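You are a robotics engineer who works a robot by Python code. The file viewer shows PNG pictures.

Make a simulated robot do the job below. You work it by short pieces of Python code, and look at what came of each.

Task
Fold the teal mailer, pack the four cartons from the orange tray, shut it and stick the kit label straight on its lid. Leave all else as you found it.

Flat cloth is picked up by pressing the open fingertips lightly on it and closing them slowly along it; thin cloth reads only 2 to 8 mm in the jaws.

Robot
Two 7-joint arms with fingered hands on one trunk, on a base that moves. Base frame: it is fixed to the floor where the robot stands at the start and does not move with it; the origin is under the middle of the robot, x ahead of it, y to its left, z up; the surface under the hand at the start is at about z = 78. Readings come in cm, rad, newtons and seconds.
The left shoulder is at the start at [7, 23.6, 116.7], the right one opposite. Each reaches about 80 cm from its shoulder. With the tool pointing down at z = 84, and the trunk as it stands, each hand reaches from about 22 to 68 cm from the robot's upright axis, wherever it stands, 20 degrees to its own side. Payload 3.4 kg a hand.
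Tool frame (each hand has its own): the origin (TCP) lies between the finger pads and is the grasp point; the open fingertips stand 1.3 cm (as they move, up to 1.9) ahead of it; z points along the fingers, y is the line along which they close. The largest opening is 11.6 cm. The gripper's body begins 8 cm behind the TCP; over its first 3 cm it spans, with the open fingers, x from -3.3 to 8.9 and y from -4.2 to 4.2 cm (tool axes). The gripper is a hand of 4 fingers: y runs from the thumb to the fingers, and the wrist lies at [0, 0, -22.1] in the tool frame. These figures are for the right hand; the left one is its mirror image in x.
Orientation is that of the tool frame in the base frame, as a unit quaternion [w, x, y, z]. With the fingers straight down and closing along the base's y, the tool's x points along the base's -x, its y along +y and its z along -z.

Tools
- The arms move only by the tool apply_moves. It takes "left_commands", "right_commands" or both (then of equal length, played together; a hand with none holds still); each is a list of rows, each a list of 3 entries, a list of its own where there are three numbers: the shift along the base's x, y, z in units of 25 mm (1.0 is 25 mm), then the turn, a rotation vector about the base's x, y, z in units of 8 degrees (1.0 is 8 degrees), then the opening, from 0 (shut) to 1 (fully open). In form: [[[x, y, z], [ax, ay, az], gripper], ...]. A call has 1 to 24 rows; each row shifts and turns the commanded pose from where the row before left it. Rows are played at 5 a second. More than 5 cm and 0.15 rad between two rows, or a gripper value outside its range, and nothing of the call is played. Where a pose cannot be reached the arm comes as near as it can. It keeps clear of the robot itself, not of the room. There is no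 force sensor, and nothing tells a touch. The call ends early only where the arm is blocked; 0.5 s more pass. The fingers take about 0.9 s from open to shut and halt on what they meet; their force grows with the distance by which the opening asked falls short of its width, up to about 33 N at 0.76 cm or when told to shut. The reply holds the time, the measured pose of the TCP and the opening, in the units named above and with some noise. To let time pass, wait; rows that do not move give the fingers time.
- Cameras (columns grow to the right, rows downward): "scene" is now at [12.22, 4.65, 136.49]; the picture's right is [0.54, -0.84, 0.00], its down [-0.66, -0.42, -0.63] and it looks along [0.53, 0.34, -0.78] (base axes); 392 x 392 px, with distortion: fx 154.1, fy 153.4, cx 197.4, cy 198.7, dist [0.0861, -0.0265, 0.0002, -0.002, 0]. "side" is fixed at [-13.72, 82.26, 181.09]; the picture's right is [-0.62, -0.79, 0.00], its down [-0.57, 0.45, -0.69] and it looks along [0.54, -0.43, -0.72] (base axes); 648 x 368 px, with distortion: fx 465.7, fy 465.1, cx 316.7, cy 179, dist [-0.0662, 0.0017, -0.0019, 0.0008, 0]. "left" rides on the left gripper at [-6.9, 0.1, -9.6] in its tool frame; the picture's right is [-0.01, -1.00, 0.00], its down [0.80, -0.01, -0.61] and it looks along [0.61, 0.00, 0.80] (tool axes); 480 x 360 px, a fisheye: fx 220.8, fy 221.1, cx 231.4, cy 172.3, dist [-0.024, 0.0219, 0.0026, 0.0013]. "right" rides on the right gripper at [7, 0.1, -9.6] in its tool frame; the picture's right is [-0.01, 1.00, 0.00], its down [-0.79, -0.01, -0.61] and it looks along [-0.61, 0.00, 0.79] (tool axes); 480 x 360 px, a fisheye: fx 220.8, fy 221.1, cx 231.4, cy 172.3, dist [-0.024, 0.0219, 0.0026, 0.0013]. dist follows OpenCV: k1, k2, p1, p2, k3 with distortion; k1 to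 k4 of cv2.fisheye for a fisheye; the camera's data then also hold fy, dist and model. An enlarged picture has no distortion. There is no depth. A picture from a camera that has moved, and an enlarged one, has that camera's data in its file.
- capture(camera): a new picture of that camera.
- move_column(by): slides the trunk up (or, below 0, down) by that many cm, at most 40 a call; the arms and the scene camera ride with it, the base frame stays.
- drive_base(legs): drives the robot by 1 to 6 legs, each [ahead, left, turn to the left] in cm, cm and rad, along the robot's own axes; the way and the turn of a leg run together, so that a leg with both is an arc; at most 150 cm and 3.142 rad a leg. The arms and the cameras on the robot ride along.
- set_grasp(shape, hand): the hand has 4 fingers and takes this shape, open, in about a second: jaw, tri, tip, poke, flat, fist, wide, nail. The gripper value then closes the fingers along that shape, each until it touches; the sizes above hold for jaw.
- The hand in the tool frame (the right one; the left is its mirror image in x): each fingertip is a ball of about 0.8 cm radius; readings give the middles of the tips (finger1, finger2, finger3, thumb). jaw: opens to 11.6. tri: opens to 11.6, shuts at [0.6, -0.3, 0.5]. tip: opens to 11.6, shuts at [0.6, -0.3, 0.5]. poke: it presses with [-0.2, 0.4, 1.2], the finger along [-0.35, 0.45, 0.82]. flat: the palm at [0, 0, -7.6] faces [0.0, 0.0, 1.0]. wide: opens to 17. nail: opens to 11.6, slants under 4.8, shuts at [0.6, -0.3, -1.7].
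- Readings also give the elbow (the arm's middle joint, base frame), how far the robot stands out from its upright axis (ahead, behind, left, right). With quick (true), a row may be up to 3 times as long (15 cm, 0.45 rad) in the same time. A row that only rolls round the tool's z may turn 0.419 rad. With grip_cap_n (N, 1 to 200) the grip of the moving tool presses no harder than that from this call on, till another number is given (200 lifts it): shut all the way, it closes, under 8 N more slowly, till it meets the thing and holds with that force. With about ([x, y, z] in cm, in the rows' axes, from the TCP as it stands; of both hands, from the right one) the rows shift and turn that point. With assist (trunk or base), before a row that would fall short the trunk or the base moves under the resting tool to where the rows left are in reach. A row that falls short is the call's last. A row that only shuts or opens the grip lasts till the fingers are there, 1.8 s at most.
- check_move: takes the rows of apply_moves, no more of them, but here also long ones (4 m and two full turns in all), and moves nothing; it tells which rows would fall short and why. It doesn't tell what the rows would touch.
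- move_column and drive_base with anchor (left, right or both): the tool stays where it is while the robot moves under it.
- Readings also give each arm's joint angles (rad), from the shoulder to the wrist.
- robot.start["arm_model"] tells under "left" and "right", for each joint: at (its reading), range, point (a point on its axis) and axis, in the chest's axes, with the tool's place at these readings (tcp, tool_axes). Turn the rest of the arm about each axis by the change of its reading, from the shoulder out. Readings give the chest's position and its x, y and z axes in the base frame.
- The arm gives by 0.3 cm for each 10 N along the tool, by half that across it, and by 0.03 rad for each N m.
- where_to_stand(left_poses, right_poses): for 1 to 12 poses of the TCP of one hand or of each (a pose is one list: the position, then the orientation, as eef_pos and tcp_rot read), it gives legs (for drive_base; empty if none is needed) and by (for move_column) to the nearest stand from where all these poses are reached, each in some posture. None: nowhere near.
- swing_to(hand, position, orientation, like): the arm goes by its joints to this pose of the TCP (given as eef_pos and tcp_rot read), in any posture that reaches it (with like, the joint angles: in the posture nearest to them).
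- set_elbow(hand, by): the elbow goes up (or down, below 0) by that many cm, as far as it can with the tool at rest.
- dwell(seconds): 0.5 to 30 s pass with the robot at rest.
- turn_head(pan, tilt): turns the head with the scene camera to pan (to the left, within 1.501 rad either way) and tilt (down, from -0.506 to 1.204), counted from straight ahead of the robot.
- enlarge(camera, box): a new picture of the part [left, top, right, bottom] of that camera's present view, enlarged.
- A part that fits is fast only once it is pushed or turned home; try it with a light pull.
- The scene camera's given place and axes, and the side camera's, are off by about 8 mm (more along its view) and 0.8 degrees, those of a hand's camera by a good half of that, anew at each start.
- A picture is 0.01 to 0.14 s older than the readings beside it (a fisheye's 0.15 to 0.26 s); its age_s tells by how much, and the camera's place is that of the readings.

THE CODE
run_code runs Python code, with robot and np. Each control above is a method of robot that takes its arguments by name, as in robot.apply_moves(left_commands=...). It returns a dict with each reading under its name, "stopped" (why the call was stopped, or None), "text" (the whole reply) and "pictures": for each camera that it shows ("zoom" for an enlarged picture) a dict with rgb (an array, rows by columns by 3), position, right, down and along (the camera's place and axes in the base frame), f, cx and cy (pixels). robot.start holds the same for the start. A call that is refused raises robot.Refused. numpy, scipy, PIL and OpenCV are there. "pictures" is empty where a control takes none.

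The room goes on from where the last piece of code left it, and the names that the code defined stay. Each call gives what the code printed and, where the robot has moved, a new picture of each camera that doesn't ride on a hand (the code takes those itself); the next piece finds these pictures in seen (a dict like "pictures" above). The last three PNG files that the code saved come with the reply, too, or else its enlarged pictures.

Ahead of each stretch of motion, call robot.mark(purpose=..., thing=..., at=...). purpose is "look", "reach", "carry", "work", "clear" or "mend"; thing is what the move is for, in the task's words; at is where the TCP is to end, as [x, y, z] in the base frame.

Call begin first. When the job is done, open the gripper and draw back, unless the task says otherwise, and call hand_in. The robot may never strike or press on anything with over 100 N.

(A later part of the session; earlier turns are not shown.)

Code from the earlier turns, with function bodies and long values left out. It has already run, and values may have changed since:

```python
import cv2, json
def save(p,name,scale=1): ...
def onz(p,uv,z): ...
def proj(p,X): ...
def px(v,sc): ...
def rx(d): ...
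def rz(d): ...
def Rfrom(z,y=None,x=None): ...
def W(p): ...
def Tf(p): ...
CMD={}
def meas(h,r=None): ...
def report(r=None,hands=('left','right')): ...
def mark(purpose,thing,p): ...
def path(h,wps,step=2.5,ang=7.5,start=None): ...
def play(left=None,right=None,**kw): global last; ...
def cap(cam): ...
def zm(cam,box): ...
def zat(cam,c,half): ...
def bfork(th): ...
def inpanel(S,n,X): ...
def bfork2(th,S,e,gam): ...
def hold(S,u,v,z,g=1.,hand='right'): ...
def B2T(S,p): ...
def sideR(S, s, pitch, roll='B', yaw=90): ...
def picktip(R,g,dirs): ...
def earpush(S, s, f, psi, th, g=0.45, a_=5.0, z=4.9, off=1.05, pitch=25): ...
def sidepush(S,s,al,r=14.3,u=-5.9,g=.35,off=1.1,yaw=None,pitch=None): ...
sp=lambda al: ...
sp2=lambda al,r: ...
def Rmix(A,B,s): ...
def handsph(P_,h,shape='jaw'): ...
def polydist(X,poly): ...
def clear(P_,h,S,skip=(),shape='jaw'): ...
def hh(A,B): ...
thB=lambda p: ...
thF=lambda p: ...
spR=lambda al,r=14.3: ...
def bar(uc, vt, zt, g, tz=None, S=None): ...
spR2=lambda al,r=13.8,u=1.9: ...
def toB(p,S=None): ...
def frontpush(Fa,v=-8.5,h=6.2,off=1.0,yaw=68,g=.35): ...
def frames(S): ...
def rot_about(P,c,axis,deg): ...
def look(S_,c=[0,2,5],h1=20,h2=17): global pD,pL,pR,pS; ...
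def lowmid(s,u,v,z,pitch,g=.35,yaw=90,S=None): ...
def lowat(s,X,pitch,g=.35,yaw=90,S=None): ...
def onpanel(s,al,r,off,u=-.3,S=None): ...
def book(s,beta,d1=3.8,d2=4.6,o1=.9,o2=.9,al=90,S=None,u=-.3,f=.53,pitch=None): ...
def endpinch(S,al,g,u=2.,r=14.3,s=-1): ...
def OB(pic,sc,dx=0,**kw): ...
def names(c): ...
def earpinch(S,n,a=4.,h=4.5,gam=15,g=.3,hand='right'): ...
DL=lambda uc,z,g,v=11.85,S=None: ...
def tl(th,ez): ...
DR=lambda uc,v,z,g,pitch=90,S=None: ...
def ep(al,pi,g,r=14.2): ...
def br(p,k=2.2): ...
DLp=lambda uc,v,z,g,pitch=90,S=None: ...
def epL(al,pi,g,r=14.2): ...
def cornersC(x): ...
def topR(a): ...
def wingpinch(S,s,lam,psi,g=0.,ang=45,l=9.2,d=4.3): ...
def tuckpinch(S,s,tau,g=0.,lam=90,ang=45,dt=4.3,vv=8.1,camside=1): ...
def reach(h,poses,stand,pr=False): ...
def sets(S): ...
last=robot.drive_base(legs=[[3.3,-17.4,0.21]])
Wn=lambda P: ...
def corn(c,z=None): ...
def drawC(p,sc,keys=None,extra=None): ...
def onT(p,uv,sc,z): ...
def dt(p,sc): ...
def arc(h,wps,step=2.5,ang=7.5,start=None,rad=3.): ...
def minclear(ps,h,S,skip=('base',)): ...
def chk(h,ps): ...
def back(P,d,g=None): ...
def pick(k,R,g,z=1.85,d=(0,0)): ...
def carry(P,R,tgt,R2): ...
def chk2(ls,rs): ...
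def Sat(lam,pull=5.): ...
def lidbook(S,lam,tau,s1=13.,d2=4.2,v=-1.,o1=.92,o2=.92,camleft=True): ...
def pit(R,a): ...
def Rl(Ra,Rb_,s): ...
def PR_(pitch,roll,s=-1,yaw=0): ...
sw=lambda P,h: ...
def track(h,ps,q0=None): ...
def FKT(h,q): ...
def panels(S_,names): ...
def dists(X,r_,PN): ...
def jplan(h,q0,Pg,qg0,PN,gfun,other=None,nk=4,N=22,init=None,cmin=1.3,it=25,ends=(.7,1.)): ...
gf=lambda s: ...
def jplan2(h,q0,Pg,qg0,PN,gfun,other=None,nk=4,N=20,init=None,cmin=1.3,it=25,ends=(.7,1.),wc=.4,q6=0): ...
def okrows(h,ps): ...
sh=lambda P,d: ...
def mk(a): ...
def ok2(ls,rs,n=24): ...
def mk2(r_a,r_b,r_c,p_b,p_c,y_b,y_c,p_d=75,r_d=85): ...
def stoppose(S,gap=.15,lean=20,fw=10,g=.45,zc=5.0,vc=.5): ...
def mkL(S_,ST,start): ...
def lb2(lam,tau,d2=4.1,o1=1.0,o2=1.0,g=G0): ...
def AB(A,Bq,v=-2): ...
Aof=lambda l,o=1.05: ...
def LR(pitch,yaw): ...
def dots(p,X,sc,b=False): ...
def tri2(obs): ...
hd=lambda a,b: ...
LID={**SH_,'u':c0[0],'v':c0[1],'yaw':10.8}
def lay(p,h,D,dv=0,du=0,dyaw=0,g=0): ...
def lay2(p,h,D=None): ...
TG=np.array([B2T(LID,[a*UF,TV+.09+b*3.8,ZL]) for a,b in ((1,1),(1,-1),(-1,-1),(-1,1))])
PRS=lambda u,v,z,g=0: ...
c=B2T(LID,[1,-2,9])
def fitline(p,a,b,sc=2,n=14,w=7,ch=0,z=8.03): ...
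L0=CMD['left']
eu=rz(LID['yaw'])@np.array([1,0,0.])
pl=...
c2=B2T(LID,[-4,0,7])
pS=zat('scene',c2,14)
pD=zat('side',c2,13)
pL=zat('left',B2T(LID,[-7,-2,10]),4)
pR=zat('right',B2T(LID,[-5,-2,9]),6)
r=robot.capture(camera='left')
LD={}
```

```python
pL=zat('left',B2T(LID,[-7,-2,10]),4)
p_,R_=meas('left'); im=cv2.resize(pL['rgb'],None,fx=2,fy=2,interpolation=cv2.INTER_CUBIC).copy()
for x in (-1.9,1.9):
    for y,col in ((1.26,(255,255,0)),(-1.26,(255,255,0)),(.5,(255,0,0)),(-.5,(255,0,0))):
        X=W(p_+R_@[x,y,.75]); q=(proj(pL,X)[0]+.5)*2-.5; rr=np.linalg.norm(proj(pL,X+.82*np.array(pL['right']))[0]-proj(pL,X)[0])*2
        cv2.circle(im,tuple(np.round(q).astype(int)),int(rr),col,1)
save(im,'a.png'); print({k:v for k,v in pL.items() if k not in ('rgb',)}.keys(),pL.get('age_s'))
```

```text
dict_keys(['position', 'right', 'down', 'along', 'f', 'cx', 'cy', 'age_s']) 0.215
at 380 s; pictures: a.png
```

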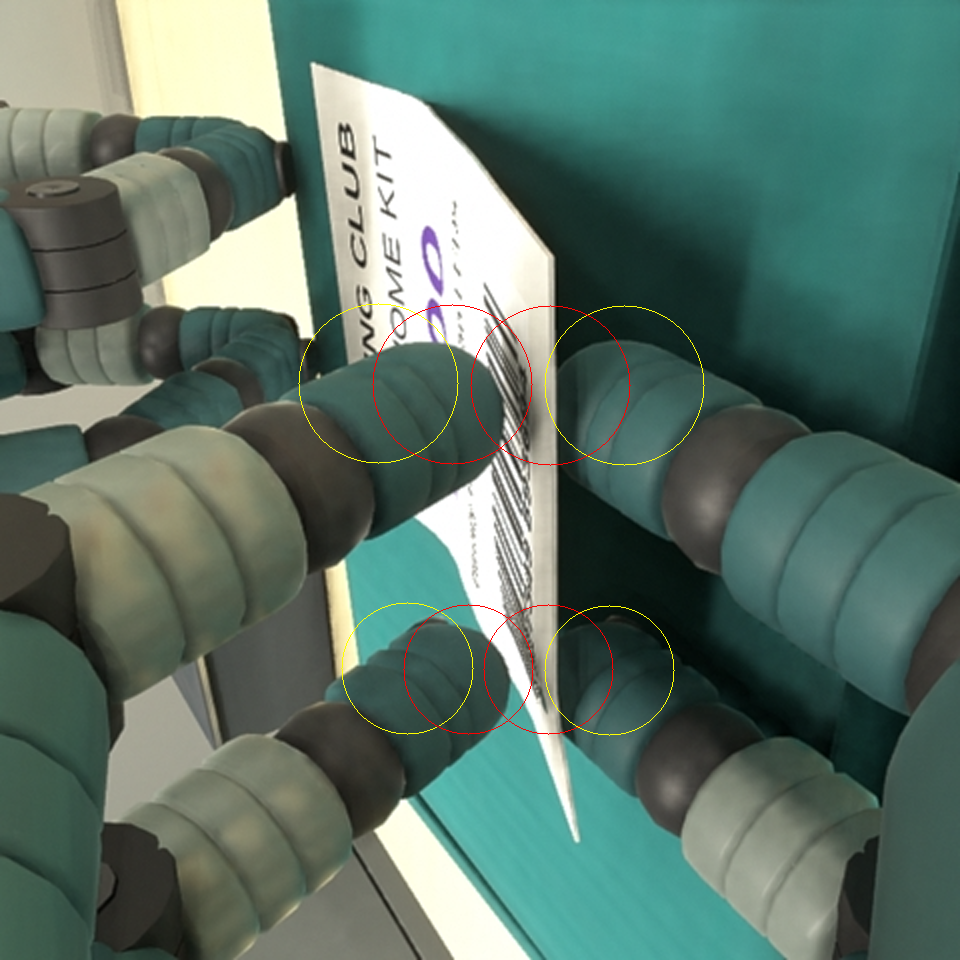

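```python
c0=B2T(LID,[-4.27,-.1,0]); LID={**LID,'u':c0[0],'v':c0[1],'yaw':LID['yaw']+.15}; VC=-1.75
RD=rz(LID['yaw'])@rx(1.0)@Rfrom([0,0,-1],x=[0,1,0])
R0=CMD['right']; print(toB(R0[0],LID))
pr=[[R0[0]+[0,0,1.3],RD,.1],[R0[0]+[0,0,2.3],RD,.4],PRS(7.5,VC-.15,11.8,.7),PRS(7.1,VC-.15,11.6,1),PRS(7.1,VC-.15,11.0,1),PRS(7.1,VC-.15,10.3,1),PRS(7.1,VC-.15,9.7,1),PRS(7.1,VC-.15,9.3,1),PRS(7.1,VC-.15,9.0,1)]
print(okrows('right',pr),hh(CMD['left'],pr[-1]))
mark('mend','kit label',pr[-1][0])
play(right=pr); report(); print(np.array(last['left_fingertips']).round(2))
c=B2T(LID,[0,-2,9]); pD=zat('side',c,8); pL=zat('left',c,6); pS=zat('scene',c,14)
save(pS,'a.png',2); save(pD,'b.png',2); save(pL,'c.png',2)
```

```text
[ 8.06510288 -1.88112081  9.3       ]
(True, 'every row is in reach') (2.6, 'tip', 'fin')
left p [ 15.94 -10.01  10.85] err [ 0.2  -0.33 -0.  ] rot err [-0.1  0.2  0.4] w 0.92 q [0.311, 0.176, -1.161, 2.059, -0.524, -1.58, 1.056]
   tips [[17.41, -11.67, 11.58], [16.79, -7.89, 11.6], [15.39, -8.22, 9.6], [15.81, -11.8, 9.57]]
right p [27.12 -7.58  9.22] err [0.1  0.15 0.22] rot err [-1.1  0.1 -0.3] w 11.6 q [1.375, 0.136, -1.497, 1.045, 1.379, -1.515, 0.932]
   tips [[33.34, -4.52, 8.68], [33.98, -8.2, 8.62], [20.79, -10.63, 8.84], [20.16, -6.95, 8.85]]
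t 382.4 chest [-26.9 -17.   38.9]
[[-1.89  1.25  0.54]
 [ 1.93  1.31  0.58]
 [ 1.86 -1.16  0.52]
 [-1.74 -1.31  0.35]]
at 382 s; pictures: scene, side, a.png, b.png, c.png
```

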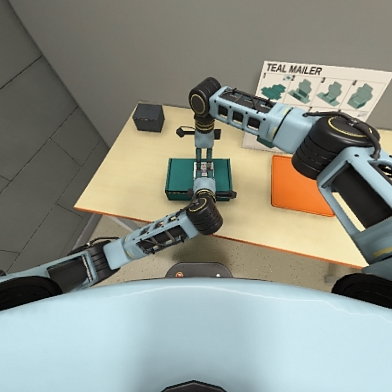

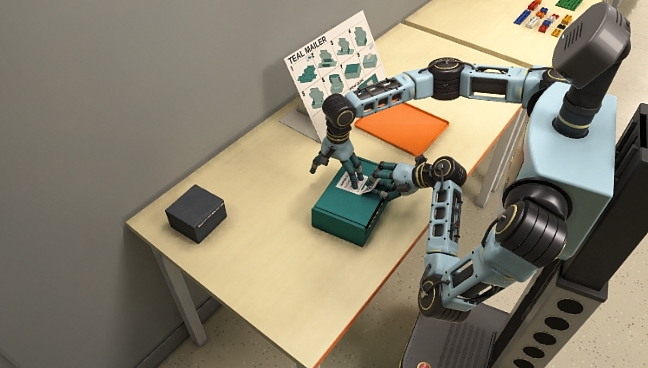

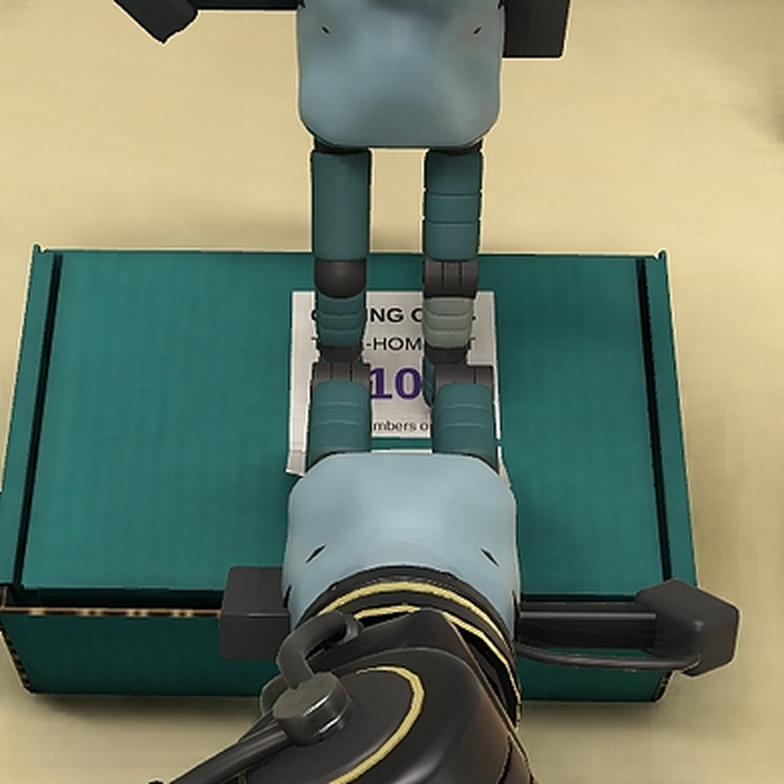

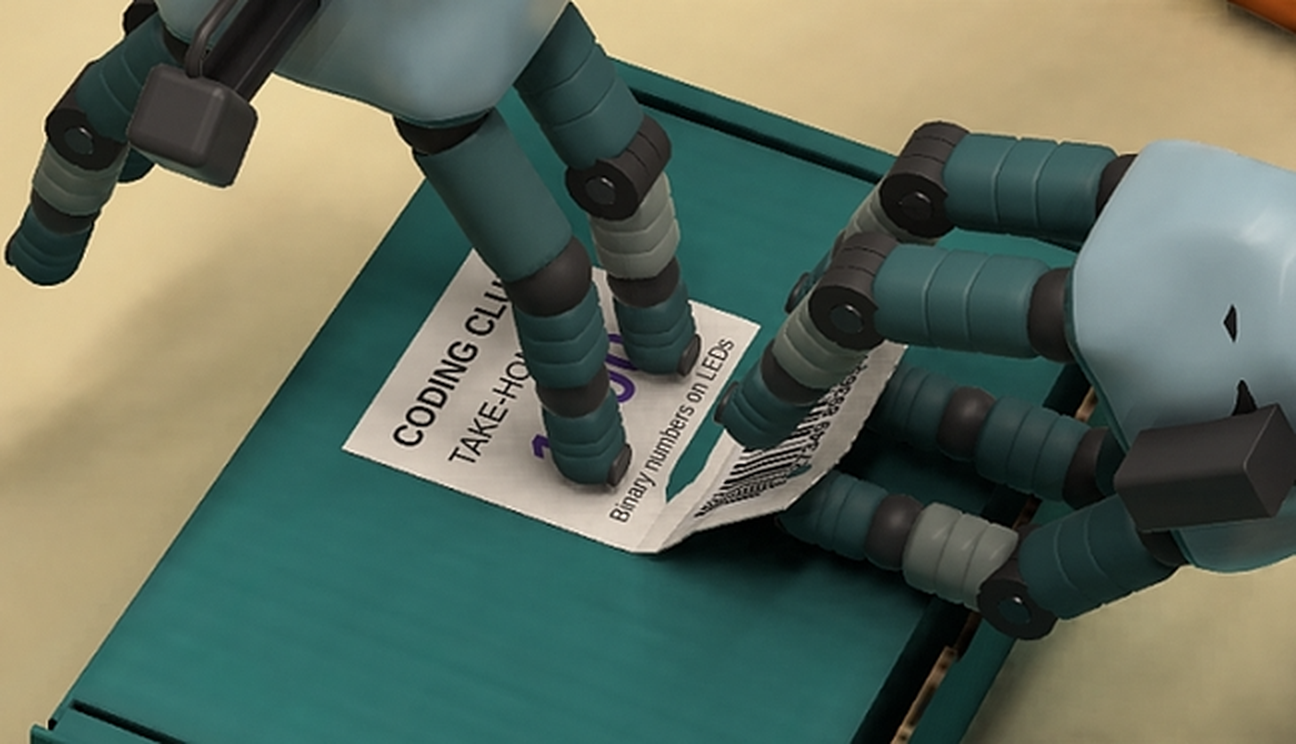

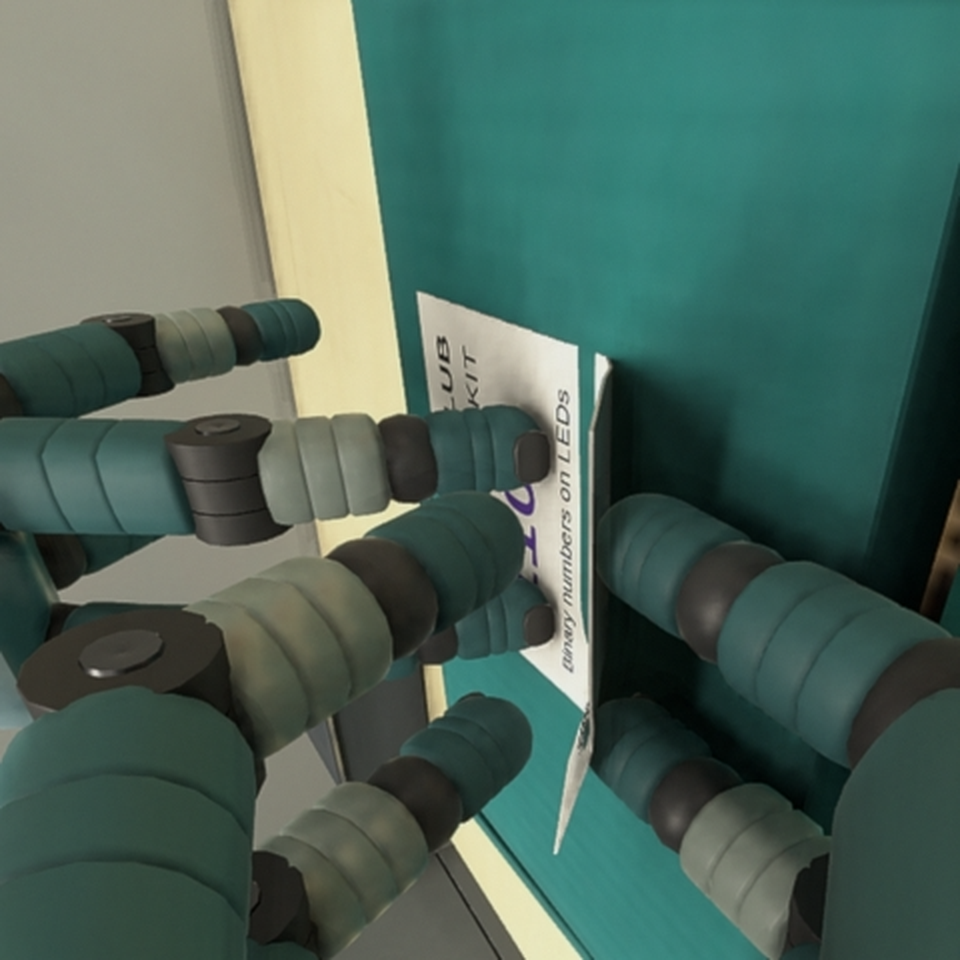

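```python
import inspect
report()
print(LID, CMD)
```

```text
left p [ 15.94 -10.01  10.85] err [ 0.2  -0.33 -0.  ] rot err [-0.1  0.2  0.4] w 0.92 q [0.311, 0.176, -1.161, 2.059, -0.524, -1.58, 1.056]
   tips [[17.41, -11.67, 11.58], [16.79, -7.89, 11.6], [15.39, -8.22, 9.6], [15.81, -11.8, 9.57]]
right p [27.12 -7.58  9.22] err [0.1  0.15 0.22] rot err [-1.1  0.1 -0.3] w 11.6 q [1.375, 0.136, -1.497, 1.045, 1.379, -1.515, 0.932]
   tips [[33.34, -4.52, 8.68], [33.98, -8.2, 8.62], [20.79, -10.63, 8.84], [20.16, -6.95, 8.85]]
t 382.4 chest [-26.9 -17.   38.9]
{'u': np.float64(19.695955075659278), 'v': np.float64(-7.2147725483280984), 'yaw': 10.950000000000001, 'z': 0.25, 'tilt': 0, 'F': 86.88, 'eFL': 90, 'eFR': 90, 'B': 90.5, 'eBL': 90, 'lid': 89.5, 'oL': 88, 'eBR': 90, 'oR': 87.5, 'roll': 0, 'sR': 103, 'iR': 78, 'sL': 103, 'iL': 78, 'tuck': 86, 'wL': 90, 'wR': 90} {'left': [array([15.74354461, -9.68258118, 10.85163681]), array([[-0.1702095 ,  0.5510331 ,  0.81694017],
       [ 0.9854079 ,  0.09517994,  0.14111007],
       [ 0.        ,  0.82903757, -0.5591929 ]]), 0.08], 'right': [array([27.02759702, -7.73151859,  9.        ]), array([[-0.18992336,  0.98179332, -0.00331512],
       [ 0.98164379,  0.18995229,  0.01713466],
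       [ 0.01745241,  0.        , -0.9998477 ]]), 1]}
at 382 s; pictures: none, as the robot has not moved
```

```python
a=cap('left'); b=cap('right')
save(a,'a.png',2); save(b,'b.png',2)
c=zat('scene',B2T(LID,[-1,-2,8.5]),9); save(c,'c.png',2 if c['rgb'].shape[0]<500 else 1)
print(c['rgb'].shape)
```

```text
(392, 392, 3)
at 382 s; pictures: a.png, b.png, c.png
```

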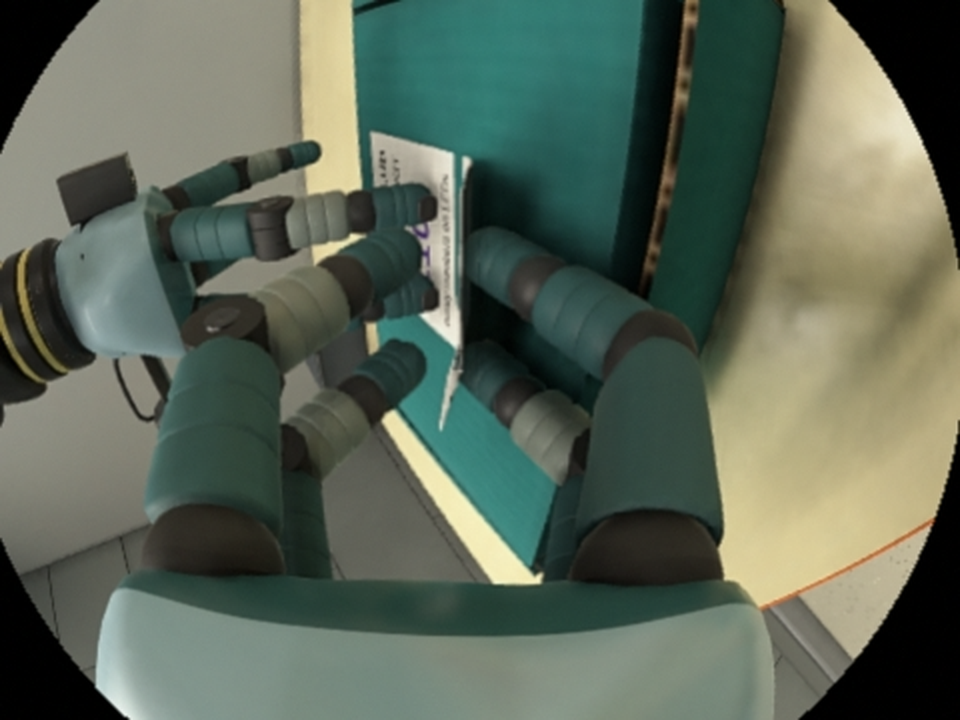

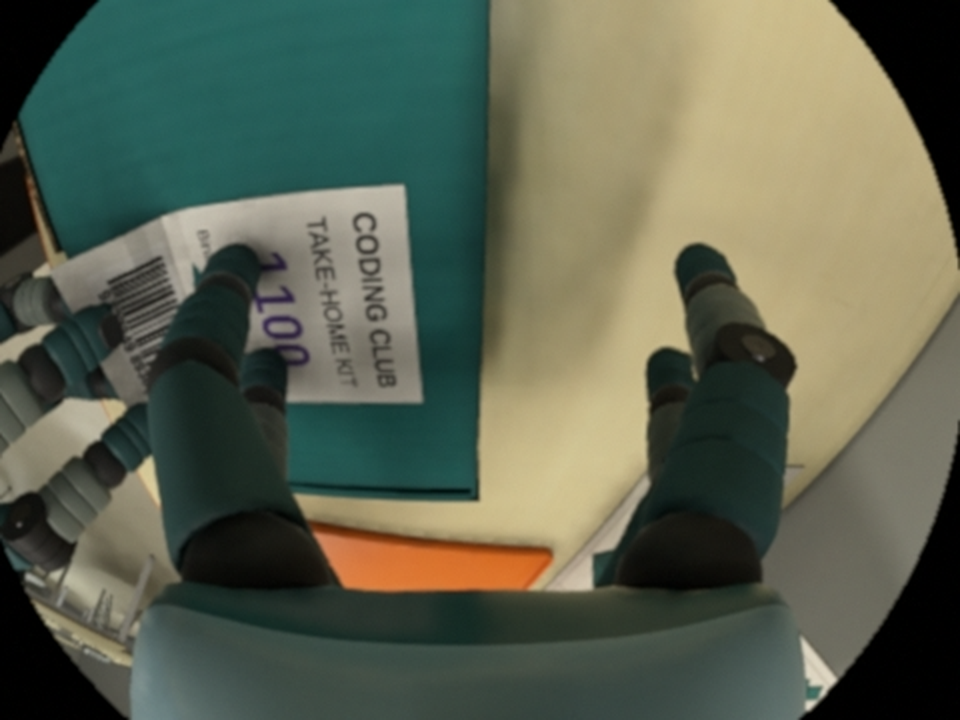

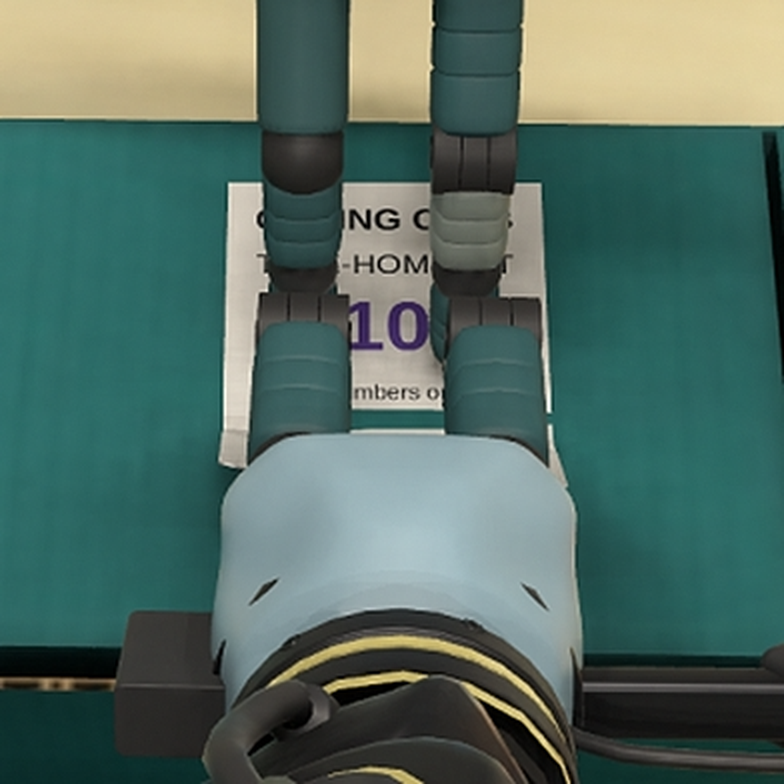

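```python
a=zm('left',[170,55,290,225]); b=zm('right',[0,80,150,220]); c=zat('side',B2T(LID,[-1,-2,8.5]),9)
save(a,'a.png',2); save(b,'b.png',2); save(c,'c.png',1.5)
```

```text
at 382 s; pictures: a.png, b.png, c.png
```

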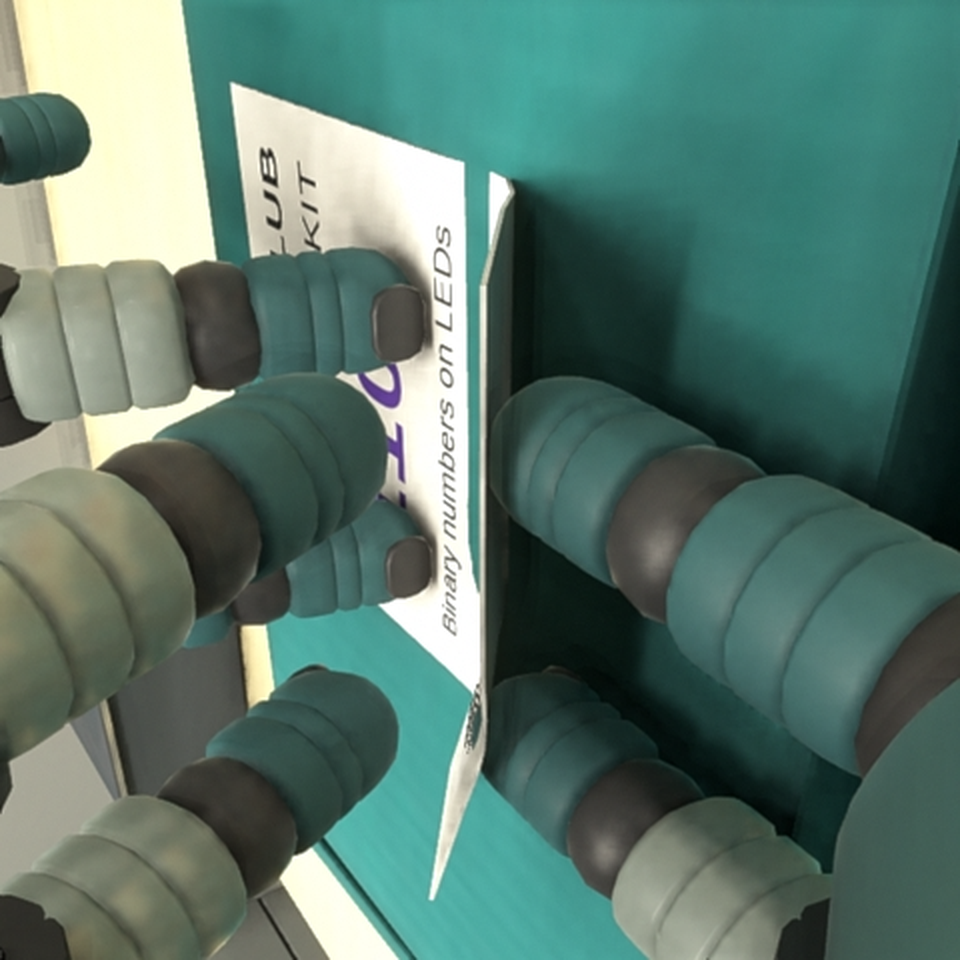

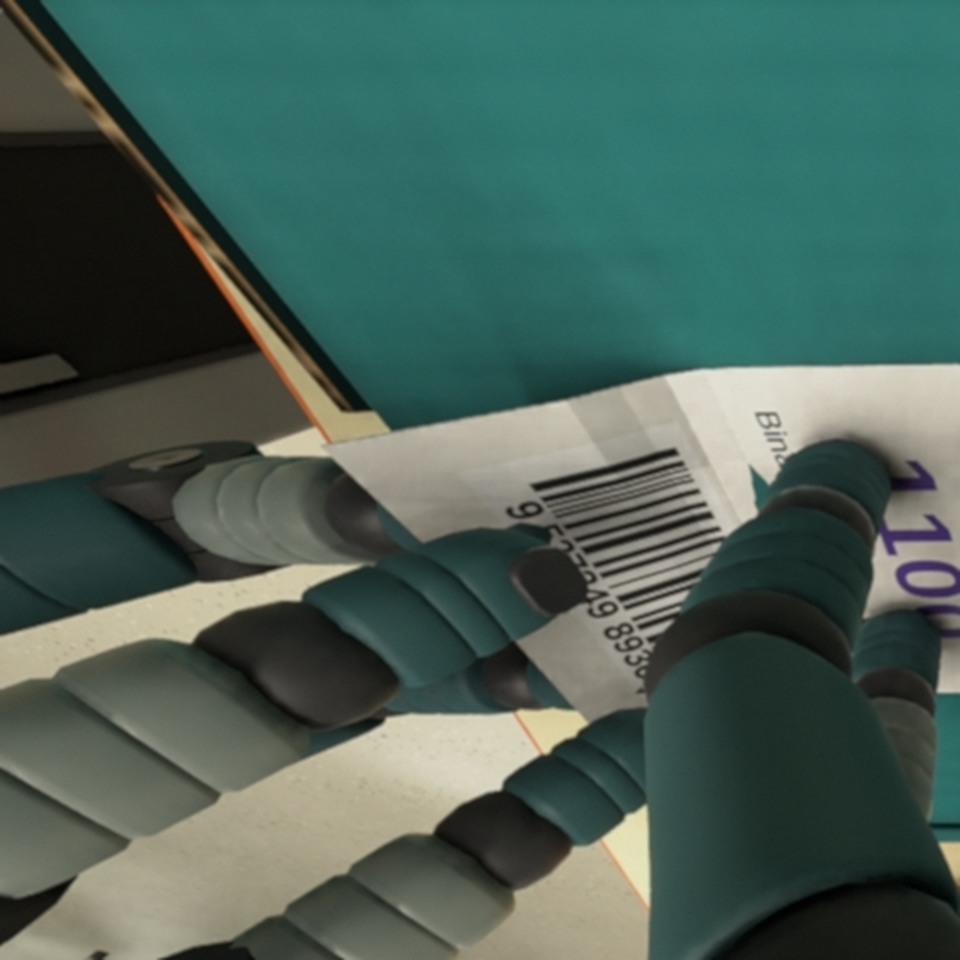

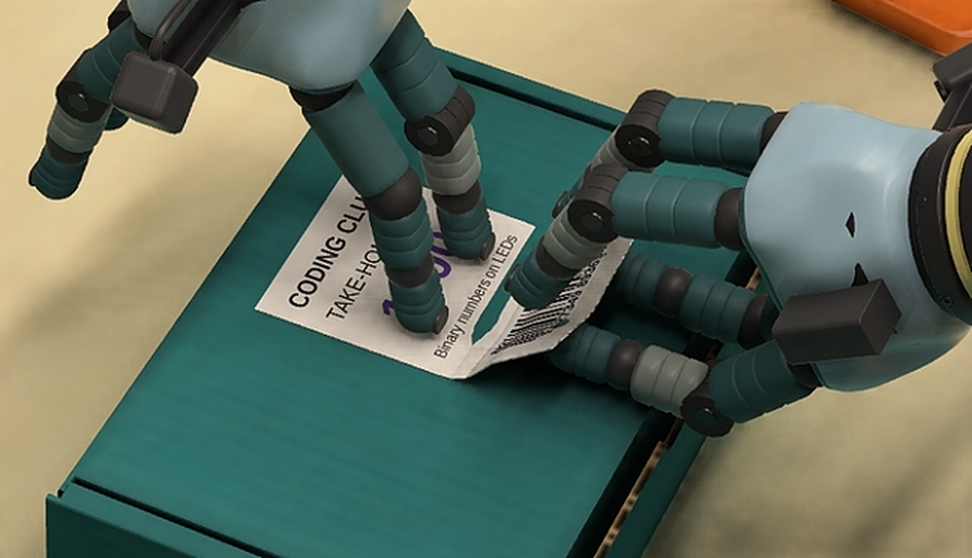

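```python
print(eu, toB(CMD['left'][0],LID))
d=rz(LID['yaw'])@np.array([-1.,0,0])
P0=list(CMD['left'])
P1=[P0[0]+1.6*d+np.array([0,0,-.1]),P0[1],.12]
ps=path('left',[P1],step=.4)
print(okrows('left',ps))
mark('clear','kit label',P1[0])
play(left=ps); report()
a=zm('left',[170,55,290,225]); b=zm('right',[0,80,150,220]); c=zat('side',B2T(LID,[-1,-2,8.5]),9)
save(a,'a.png',1.5); save(b,'b.png',1.5); save(c,'c.png',1.5)
```

```text
[0.98228725 0.18738131 0.        ] [-4.3492161  -1.67210861 10.85163681]
(True, 'every row is in reach')
left p [ 14.29 -10.08  10.74] err [ 0.11 -0.09 -0.01] rot err [-0.   0.1  0.3] w 1.26 q [0.297, 0.197, -1.199, 2.096, -0.546, -1.604, 1.08]
   tips [[15.74, -11.7, 11.64], [15.2, -7.96, 11.65], [13.53, -8.29, 9.11], [14.18, -12.06, 9.21]]
right p [26.97 -7.64  9.21] err [-0.06  0.09  0.21] rot err [-1.1  0.1 -0.3] w 11.48 q [1.374, 0.136, -1.497, 1.044, 1.381, -1.517, 0.932]
   tips [[33.18, -4.57, 8.66], [33.83, -8.26, 8.6], [20.81, -10.75, 8.78], [20.23, -6.93, 8.82]]
t 383.9 chest [-27.  -16.8  39. ]
at 384 s; pictures: scene, side, a.png, b.png, c.png
```

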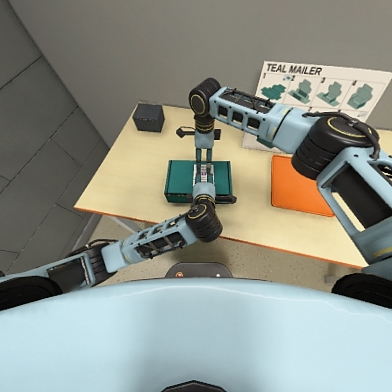

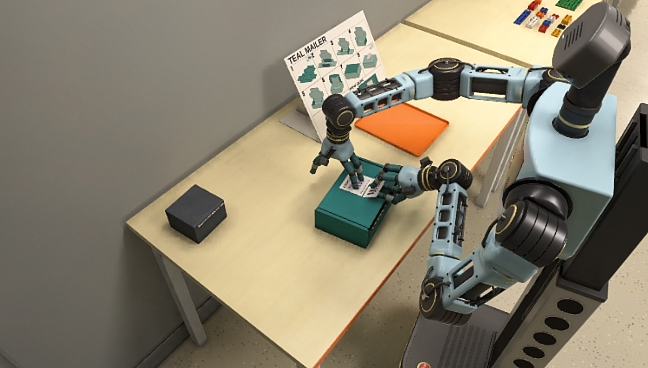

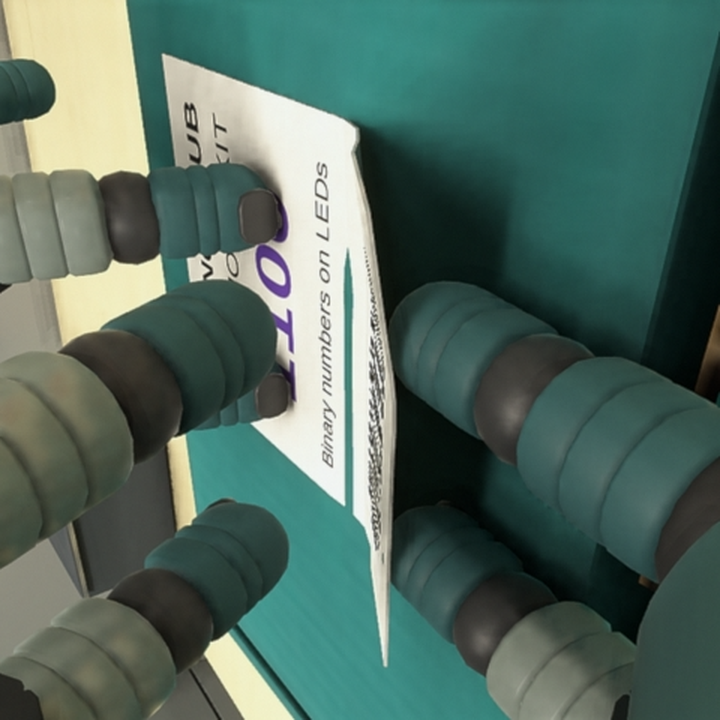

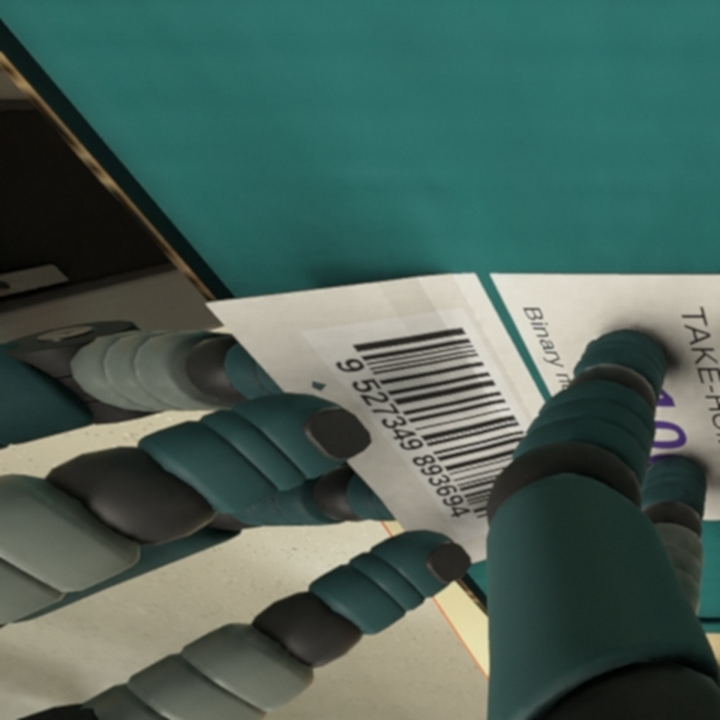

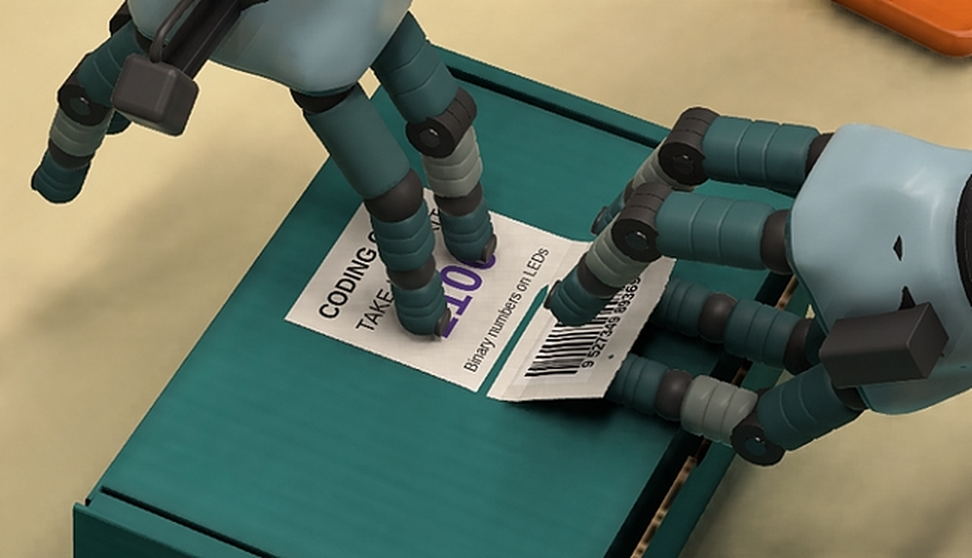

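```python
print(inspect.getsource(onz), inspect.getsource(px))
pL,RL=meas('left',last)
def onplane(p,uv,sc,p0,n):
    o=Tf(np.array(p['position'])); q=onT(p,uv,sc,0.); d=q-o; t=((p0-o)@n)/(d@n); return o+t*d
n=RL[:,0]
for name,uv in (('knuckle',(757,437)),('dip',(668,397)),('label corner',(603,398))):
    X=onplane(c,uv,1.5,pL+1.9*n,n); print(name,X.round(2),toB(X,LID).round(2))
print('far-left label corner',toB(onT(c,(286,320),1.5,8.03),LID).round(2))
print('tips tool',last['left_fingertips'],last['right_fingertips'])
d2=zat('side',B2T(LID,[-7,0,8.5]),5); save(d2,'a.png',1.5)
e2=zm('left',[225,60,400,235]); save(br(e2),'b.png',2)
f2=zat('right',B2T(LID,[-7,-1,8.5]),3.5); save(br(f2),'c.png',2)
```

```text
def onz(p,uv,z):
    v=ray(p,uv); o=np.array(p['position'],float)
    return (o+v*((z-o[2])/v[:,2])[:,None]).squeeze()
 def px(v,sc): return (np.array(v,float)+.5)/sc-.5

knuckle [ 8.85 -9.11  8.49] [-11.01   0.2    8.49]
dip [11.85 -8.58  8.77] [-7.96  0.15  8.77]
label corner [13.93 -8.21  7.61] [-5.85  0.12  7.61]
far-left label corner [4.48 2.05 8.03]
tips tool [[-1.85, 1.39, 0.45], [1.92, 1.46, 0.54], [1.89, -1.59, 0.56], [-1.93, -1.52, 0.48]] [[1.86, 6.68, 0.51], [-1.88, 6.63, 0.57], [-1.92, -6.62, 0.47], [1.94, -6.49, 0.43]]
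at 384 s; pictures: a.png, b.png, c.png
```

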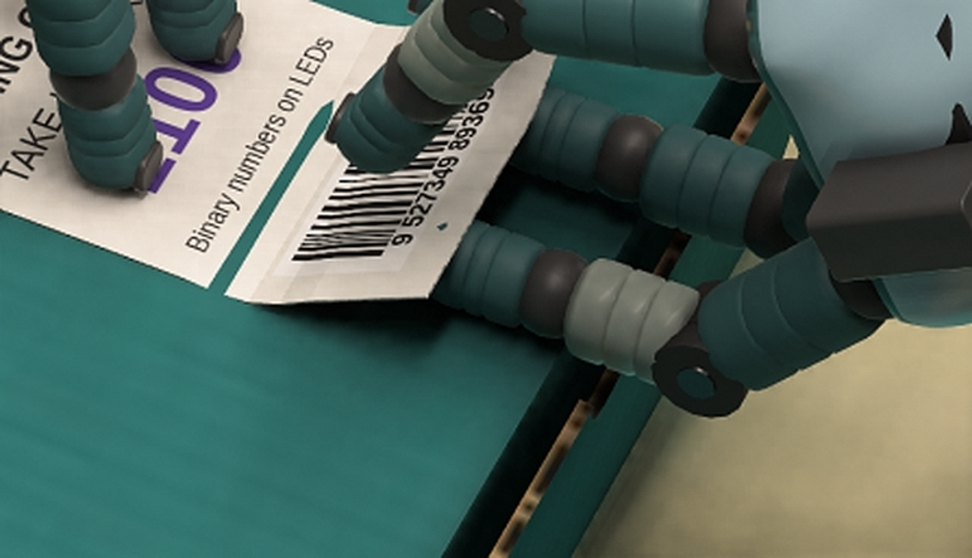

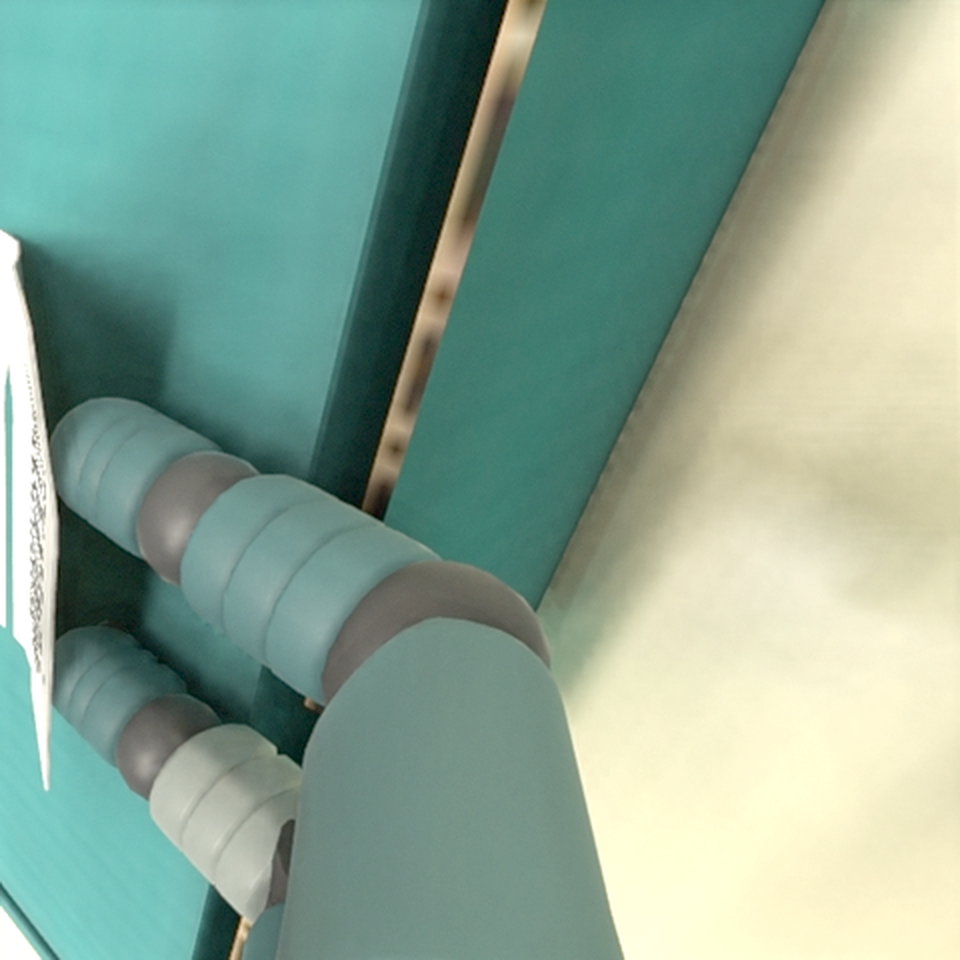

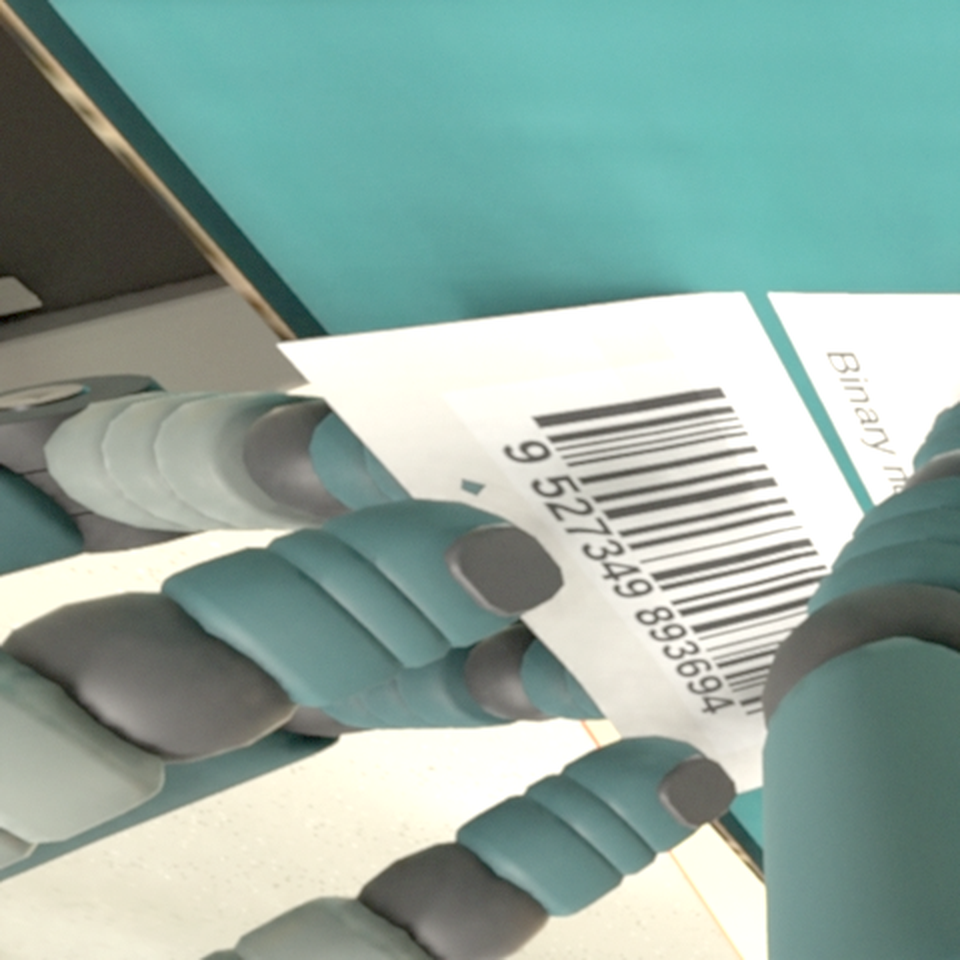

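```python
LID['u']-=1.2*eu[0]; LID['v']-=1.2*eu[1]
Pr=[CMD['right'][0]+np.array([0,0,-.55]),CMD['right'][1],1]
mark('work','kit label',Pr[0])
play(right=path('right',[Pr],step=.3)); report(hands=('right',)); print(last['right_fingertips'])
P0=list(CMD['left'])
P1=[P0[0]+1.2*d+np.array([0,0,.15]),P0[1],.12]
ps=path('left',[P1],step=.3)
print(okrows('left',ps))
mark('clear','kit label',P1[0])
play(left=ps); report(); print(last['left_fingertips'],last['right_fingertips'])
a=zm('left',[170,55,290,225]); b=zm('right',[0,80,150,220]); c=zat('side',B2T(LID,[.2,-2,8.5]),9)
save(a,'a.png',1.5); save(b,'b.png',1.5); save(c,'c.png',1.5)
```

```text
right p [26.94 -7.63  8.9 ] err [-0.09  0.1   0.45] rot err [-1.2  0.7 -0.4] w 11.55 q [1.367, 0.127, -1.496, 1.023, 1.382, -1.515, 0.92]
   tips [[33.16, -4.59, 8.28], [33.79, -8.27, 8.22], [20.78, -10.72, 8.59], [20.05, -6.86, 8.49]]
t 384.9 chest [-27.1 -16.9  38.9]
[[1.86, 6.68, 0.51], [-1.88, 6.63, 0.57], [-1.92, -6.61, 0.42], [2.01, -6.62, 0.51]]
(True, 'every row is in reach')
left p [ 12.96 -10.36  10.94] err [-0.03 -0.14  0.04] rot err [-0.1  0.2  0.2] w 1.21 q [0.279, 0.197, -1.22, 2.122, -0.572, -1.632, 1.079]
   tips [[14.52, -12.05, 11.92], [13.87, -8.25, 11.84], [12.22, -8.62, 9.42], [12.85, -12.34, 9.42]]
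right p [26.96 -7.62  8.88] err [-0.07  0.12  0.43] rot err [-1.3  0.8 -0.4] w 11.57 q [1.367, 0.126, -1.496, 1.016, 1.384, -1.515, 0.918]
   tips [[33.18, -4.57, 8.25], [33.81, -8.26, 8.2], [20.81, -10.71, 8.58], [20.07, -7.14, 8.53]]
t 386.8 chest [-27.1 -16.9  38.9]
[[-1.94, 1.51, 0.48], [1.92, 1.46, 0.54], [1.84, -1.5, 0.5], [-1.93, -1.52, 0.48]] [[1.86, 6.68, 0.51], [-1.88, 6.63, 0.57], [-1.92, -6.61, 0.42], [1.72, -6.68, 0.47]]
at 387 s; pictures: scene, side, a.png, b.png, c.png
```

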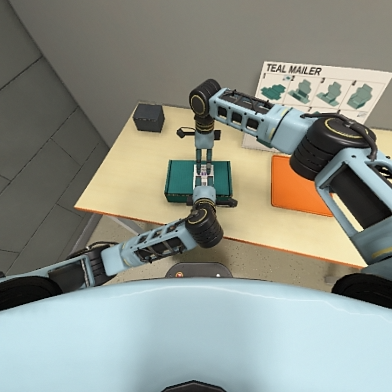

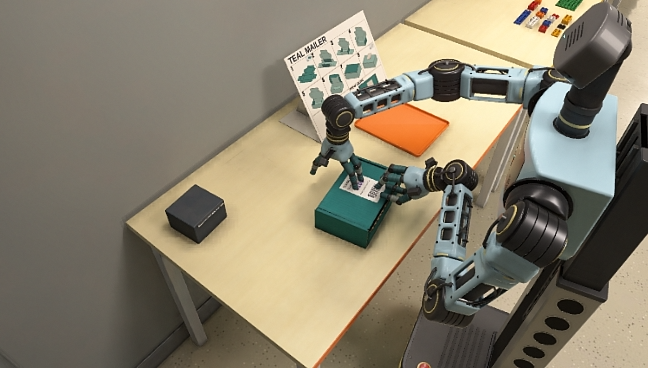

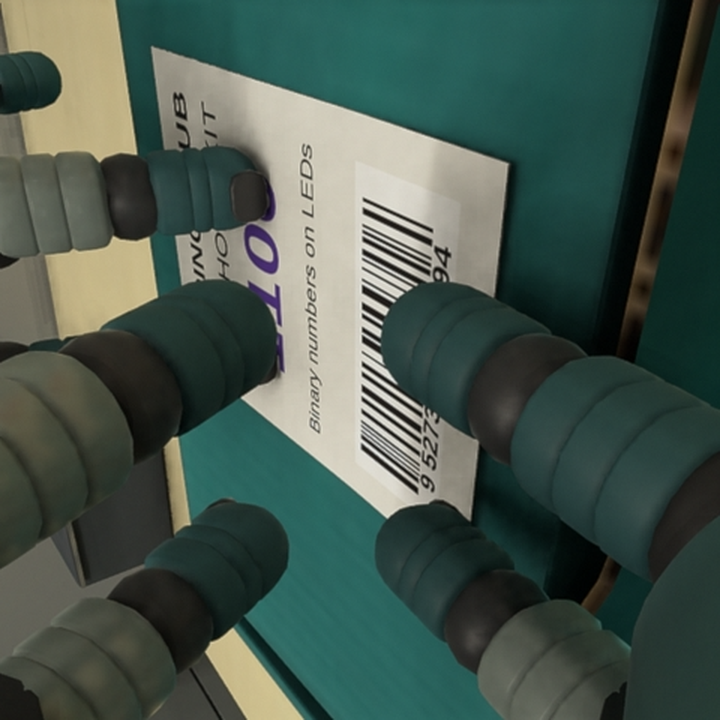

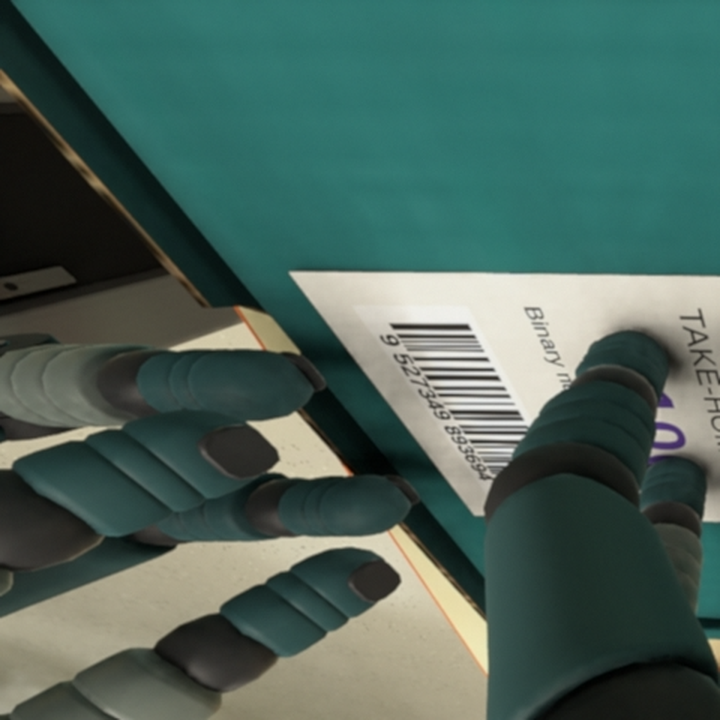

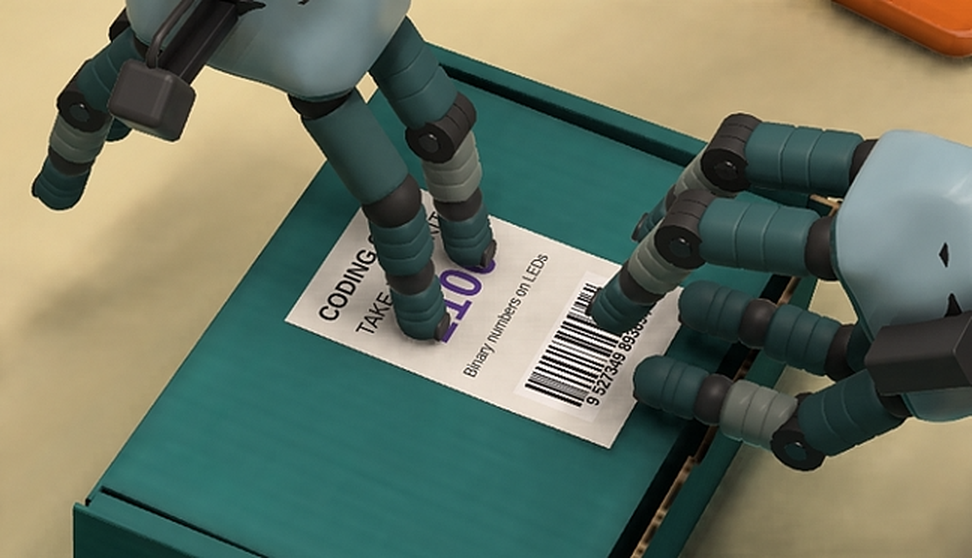

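```python
P0=list(CMD['left'])
wps=[(P0[0]+np.array([-.8,.6,4.2]),P0[1],.12),
     (np.array([14.5,4,18.]),LR(48,11),.3),
     (np.array([18,19,21.]),LR(55,11),1.)]
ps=arc('left',wps,step=2.4,rad=2.)
print(len(ps),okrows('left',ps),[round(sw(p,'left'),1) for p in ps])
print([p[0].round(1).tolist() for p in ps])
```

```text
15 (True, 'every row is in reach') [31.5, 30.1, 28.9, 27.9, 27.1, 26.5, 26.3, 26.4, 26.6, 27.0, 27.7, 28.5, 29.5, 30.7, 32.1]
[[12.6, -9.9, 13.1], [12.4, -9.0, 14.8], [12.6, -7.2, 15.6], [13.0, -5.0, 16.1], [13.3, -2.8, 16.6], [13.7, -0.6, 17.0], [14.1, 1.6, 17.5], [14.5, 3.8, 17.9], [15.0, 5.9, 18.4], [15.5, 8.1, 18.8], [16.0, 10.3, 19.3], [16.5, 12.5, 19.7], [17.0, 14.6, 20.1], [17.5, 16.8, 20.6], [18.0, 19.0, 21.0]]
at 387 s; pictures: scene, side
```

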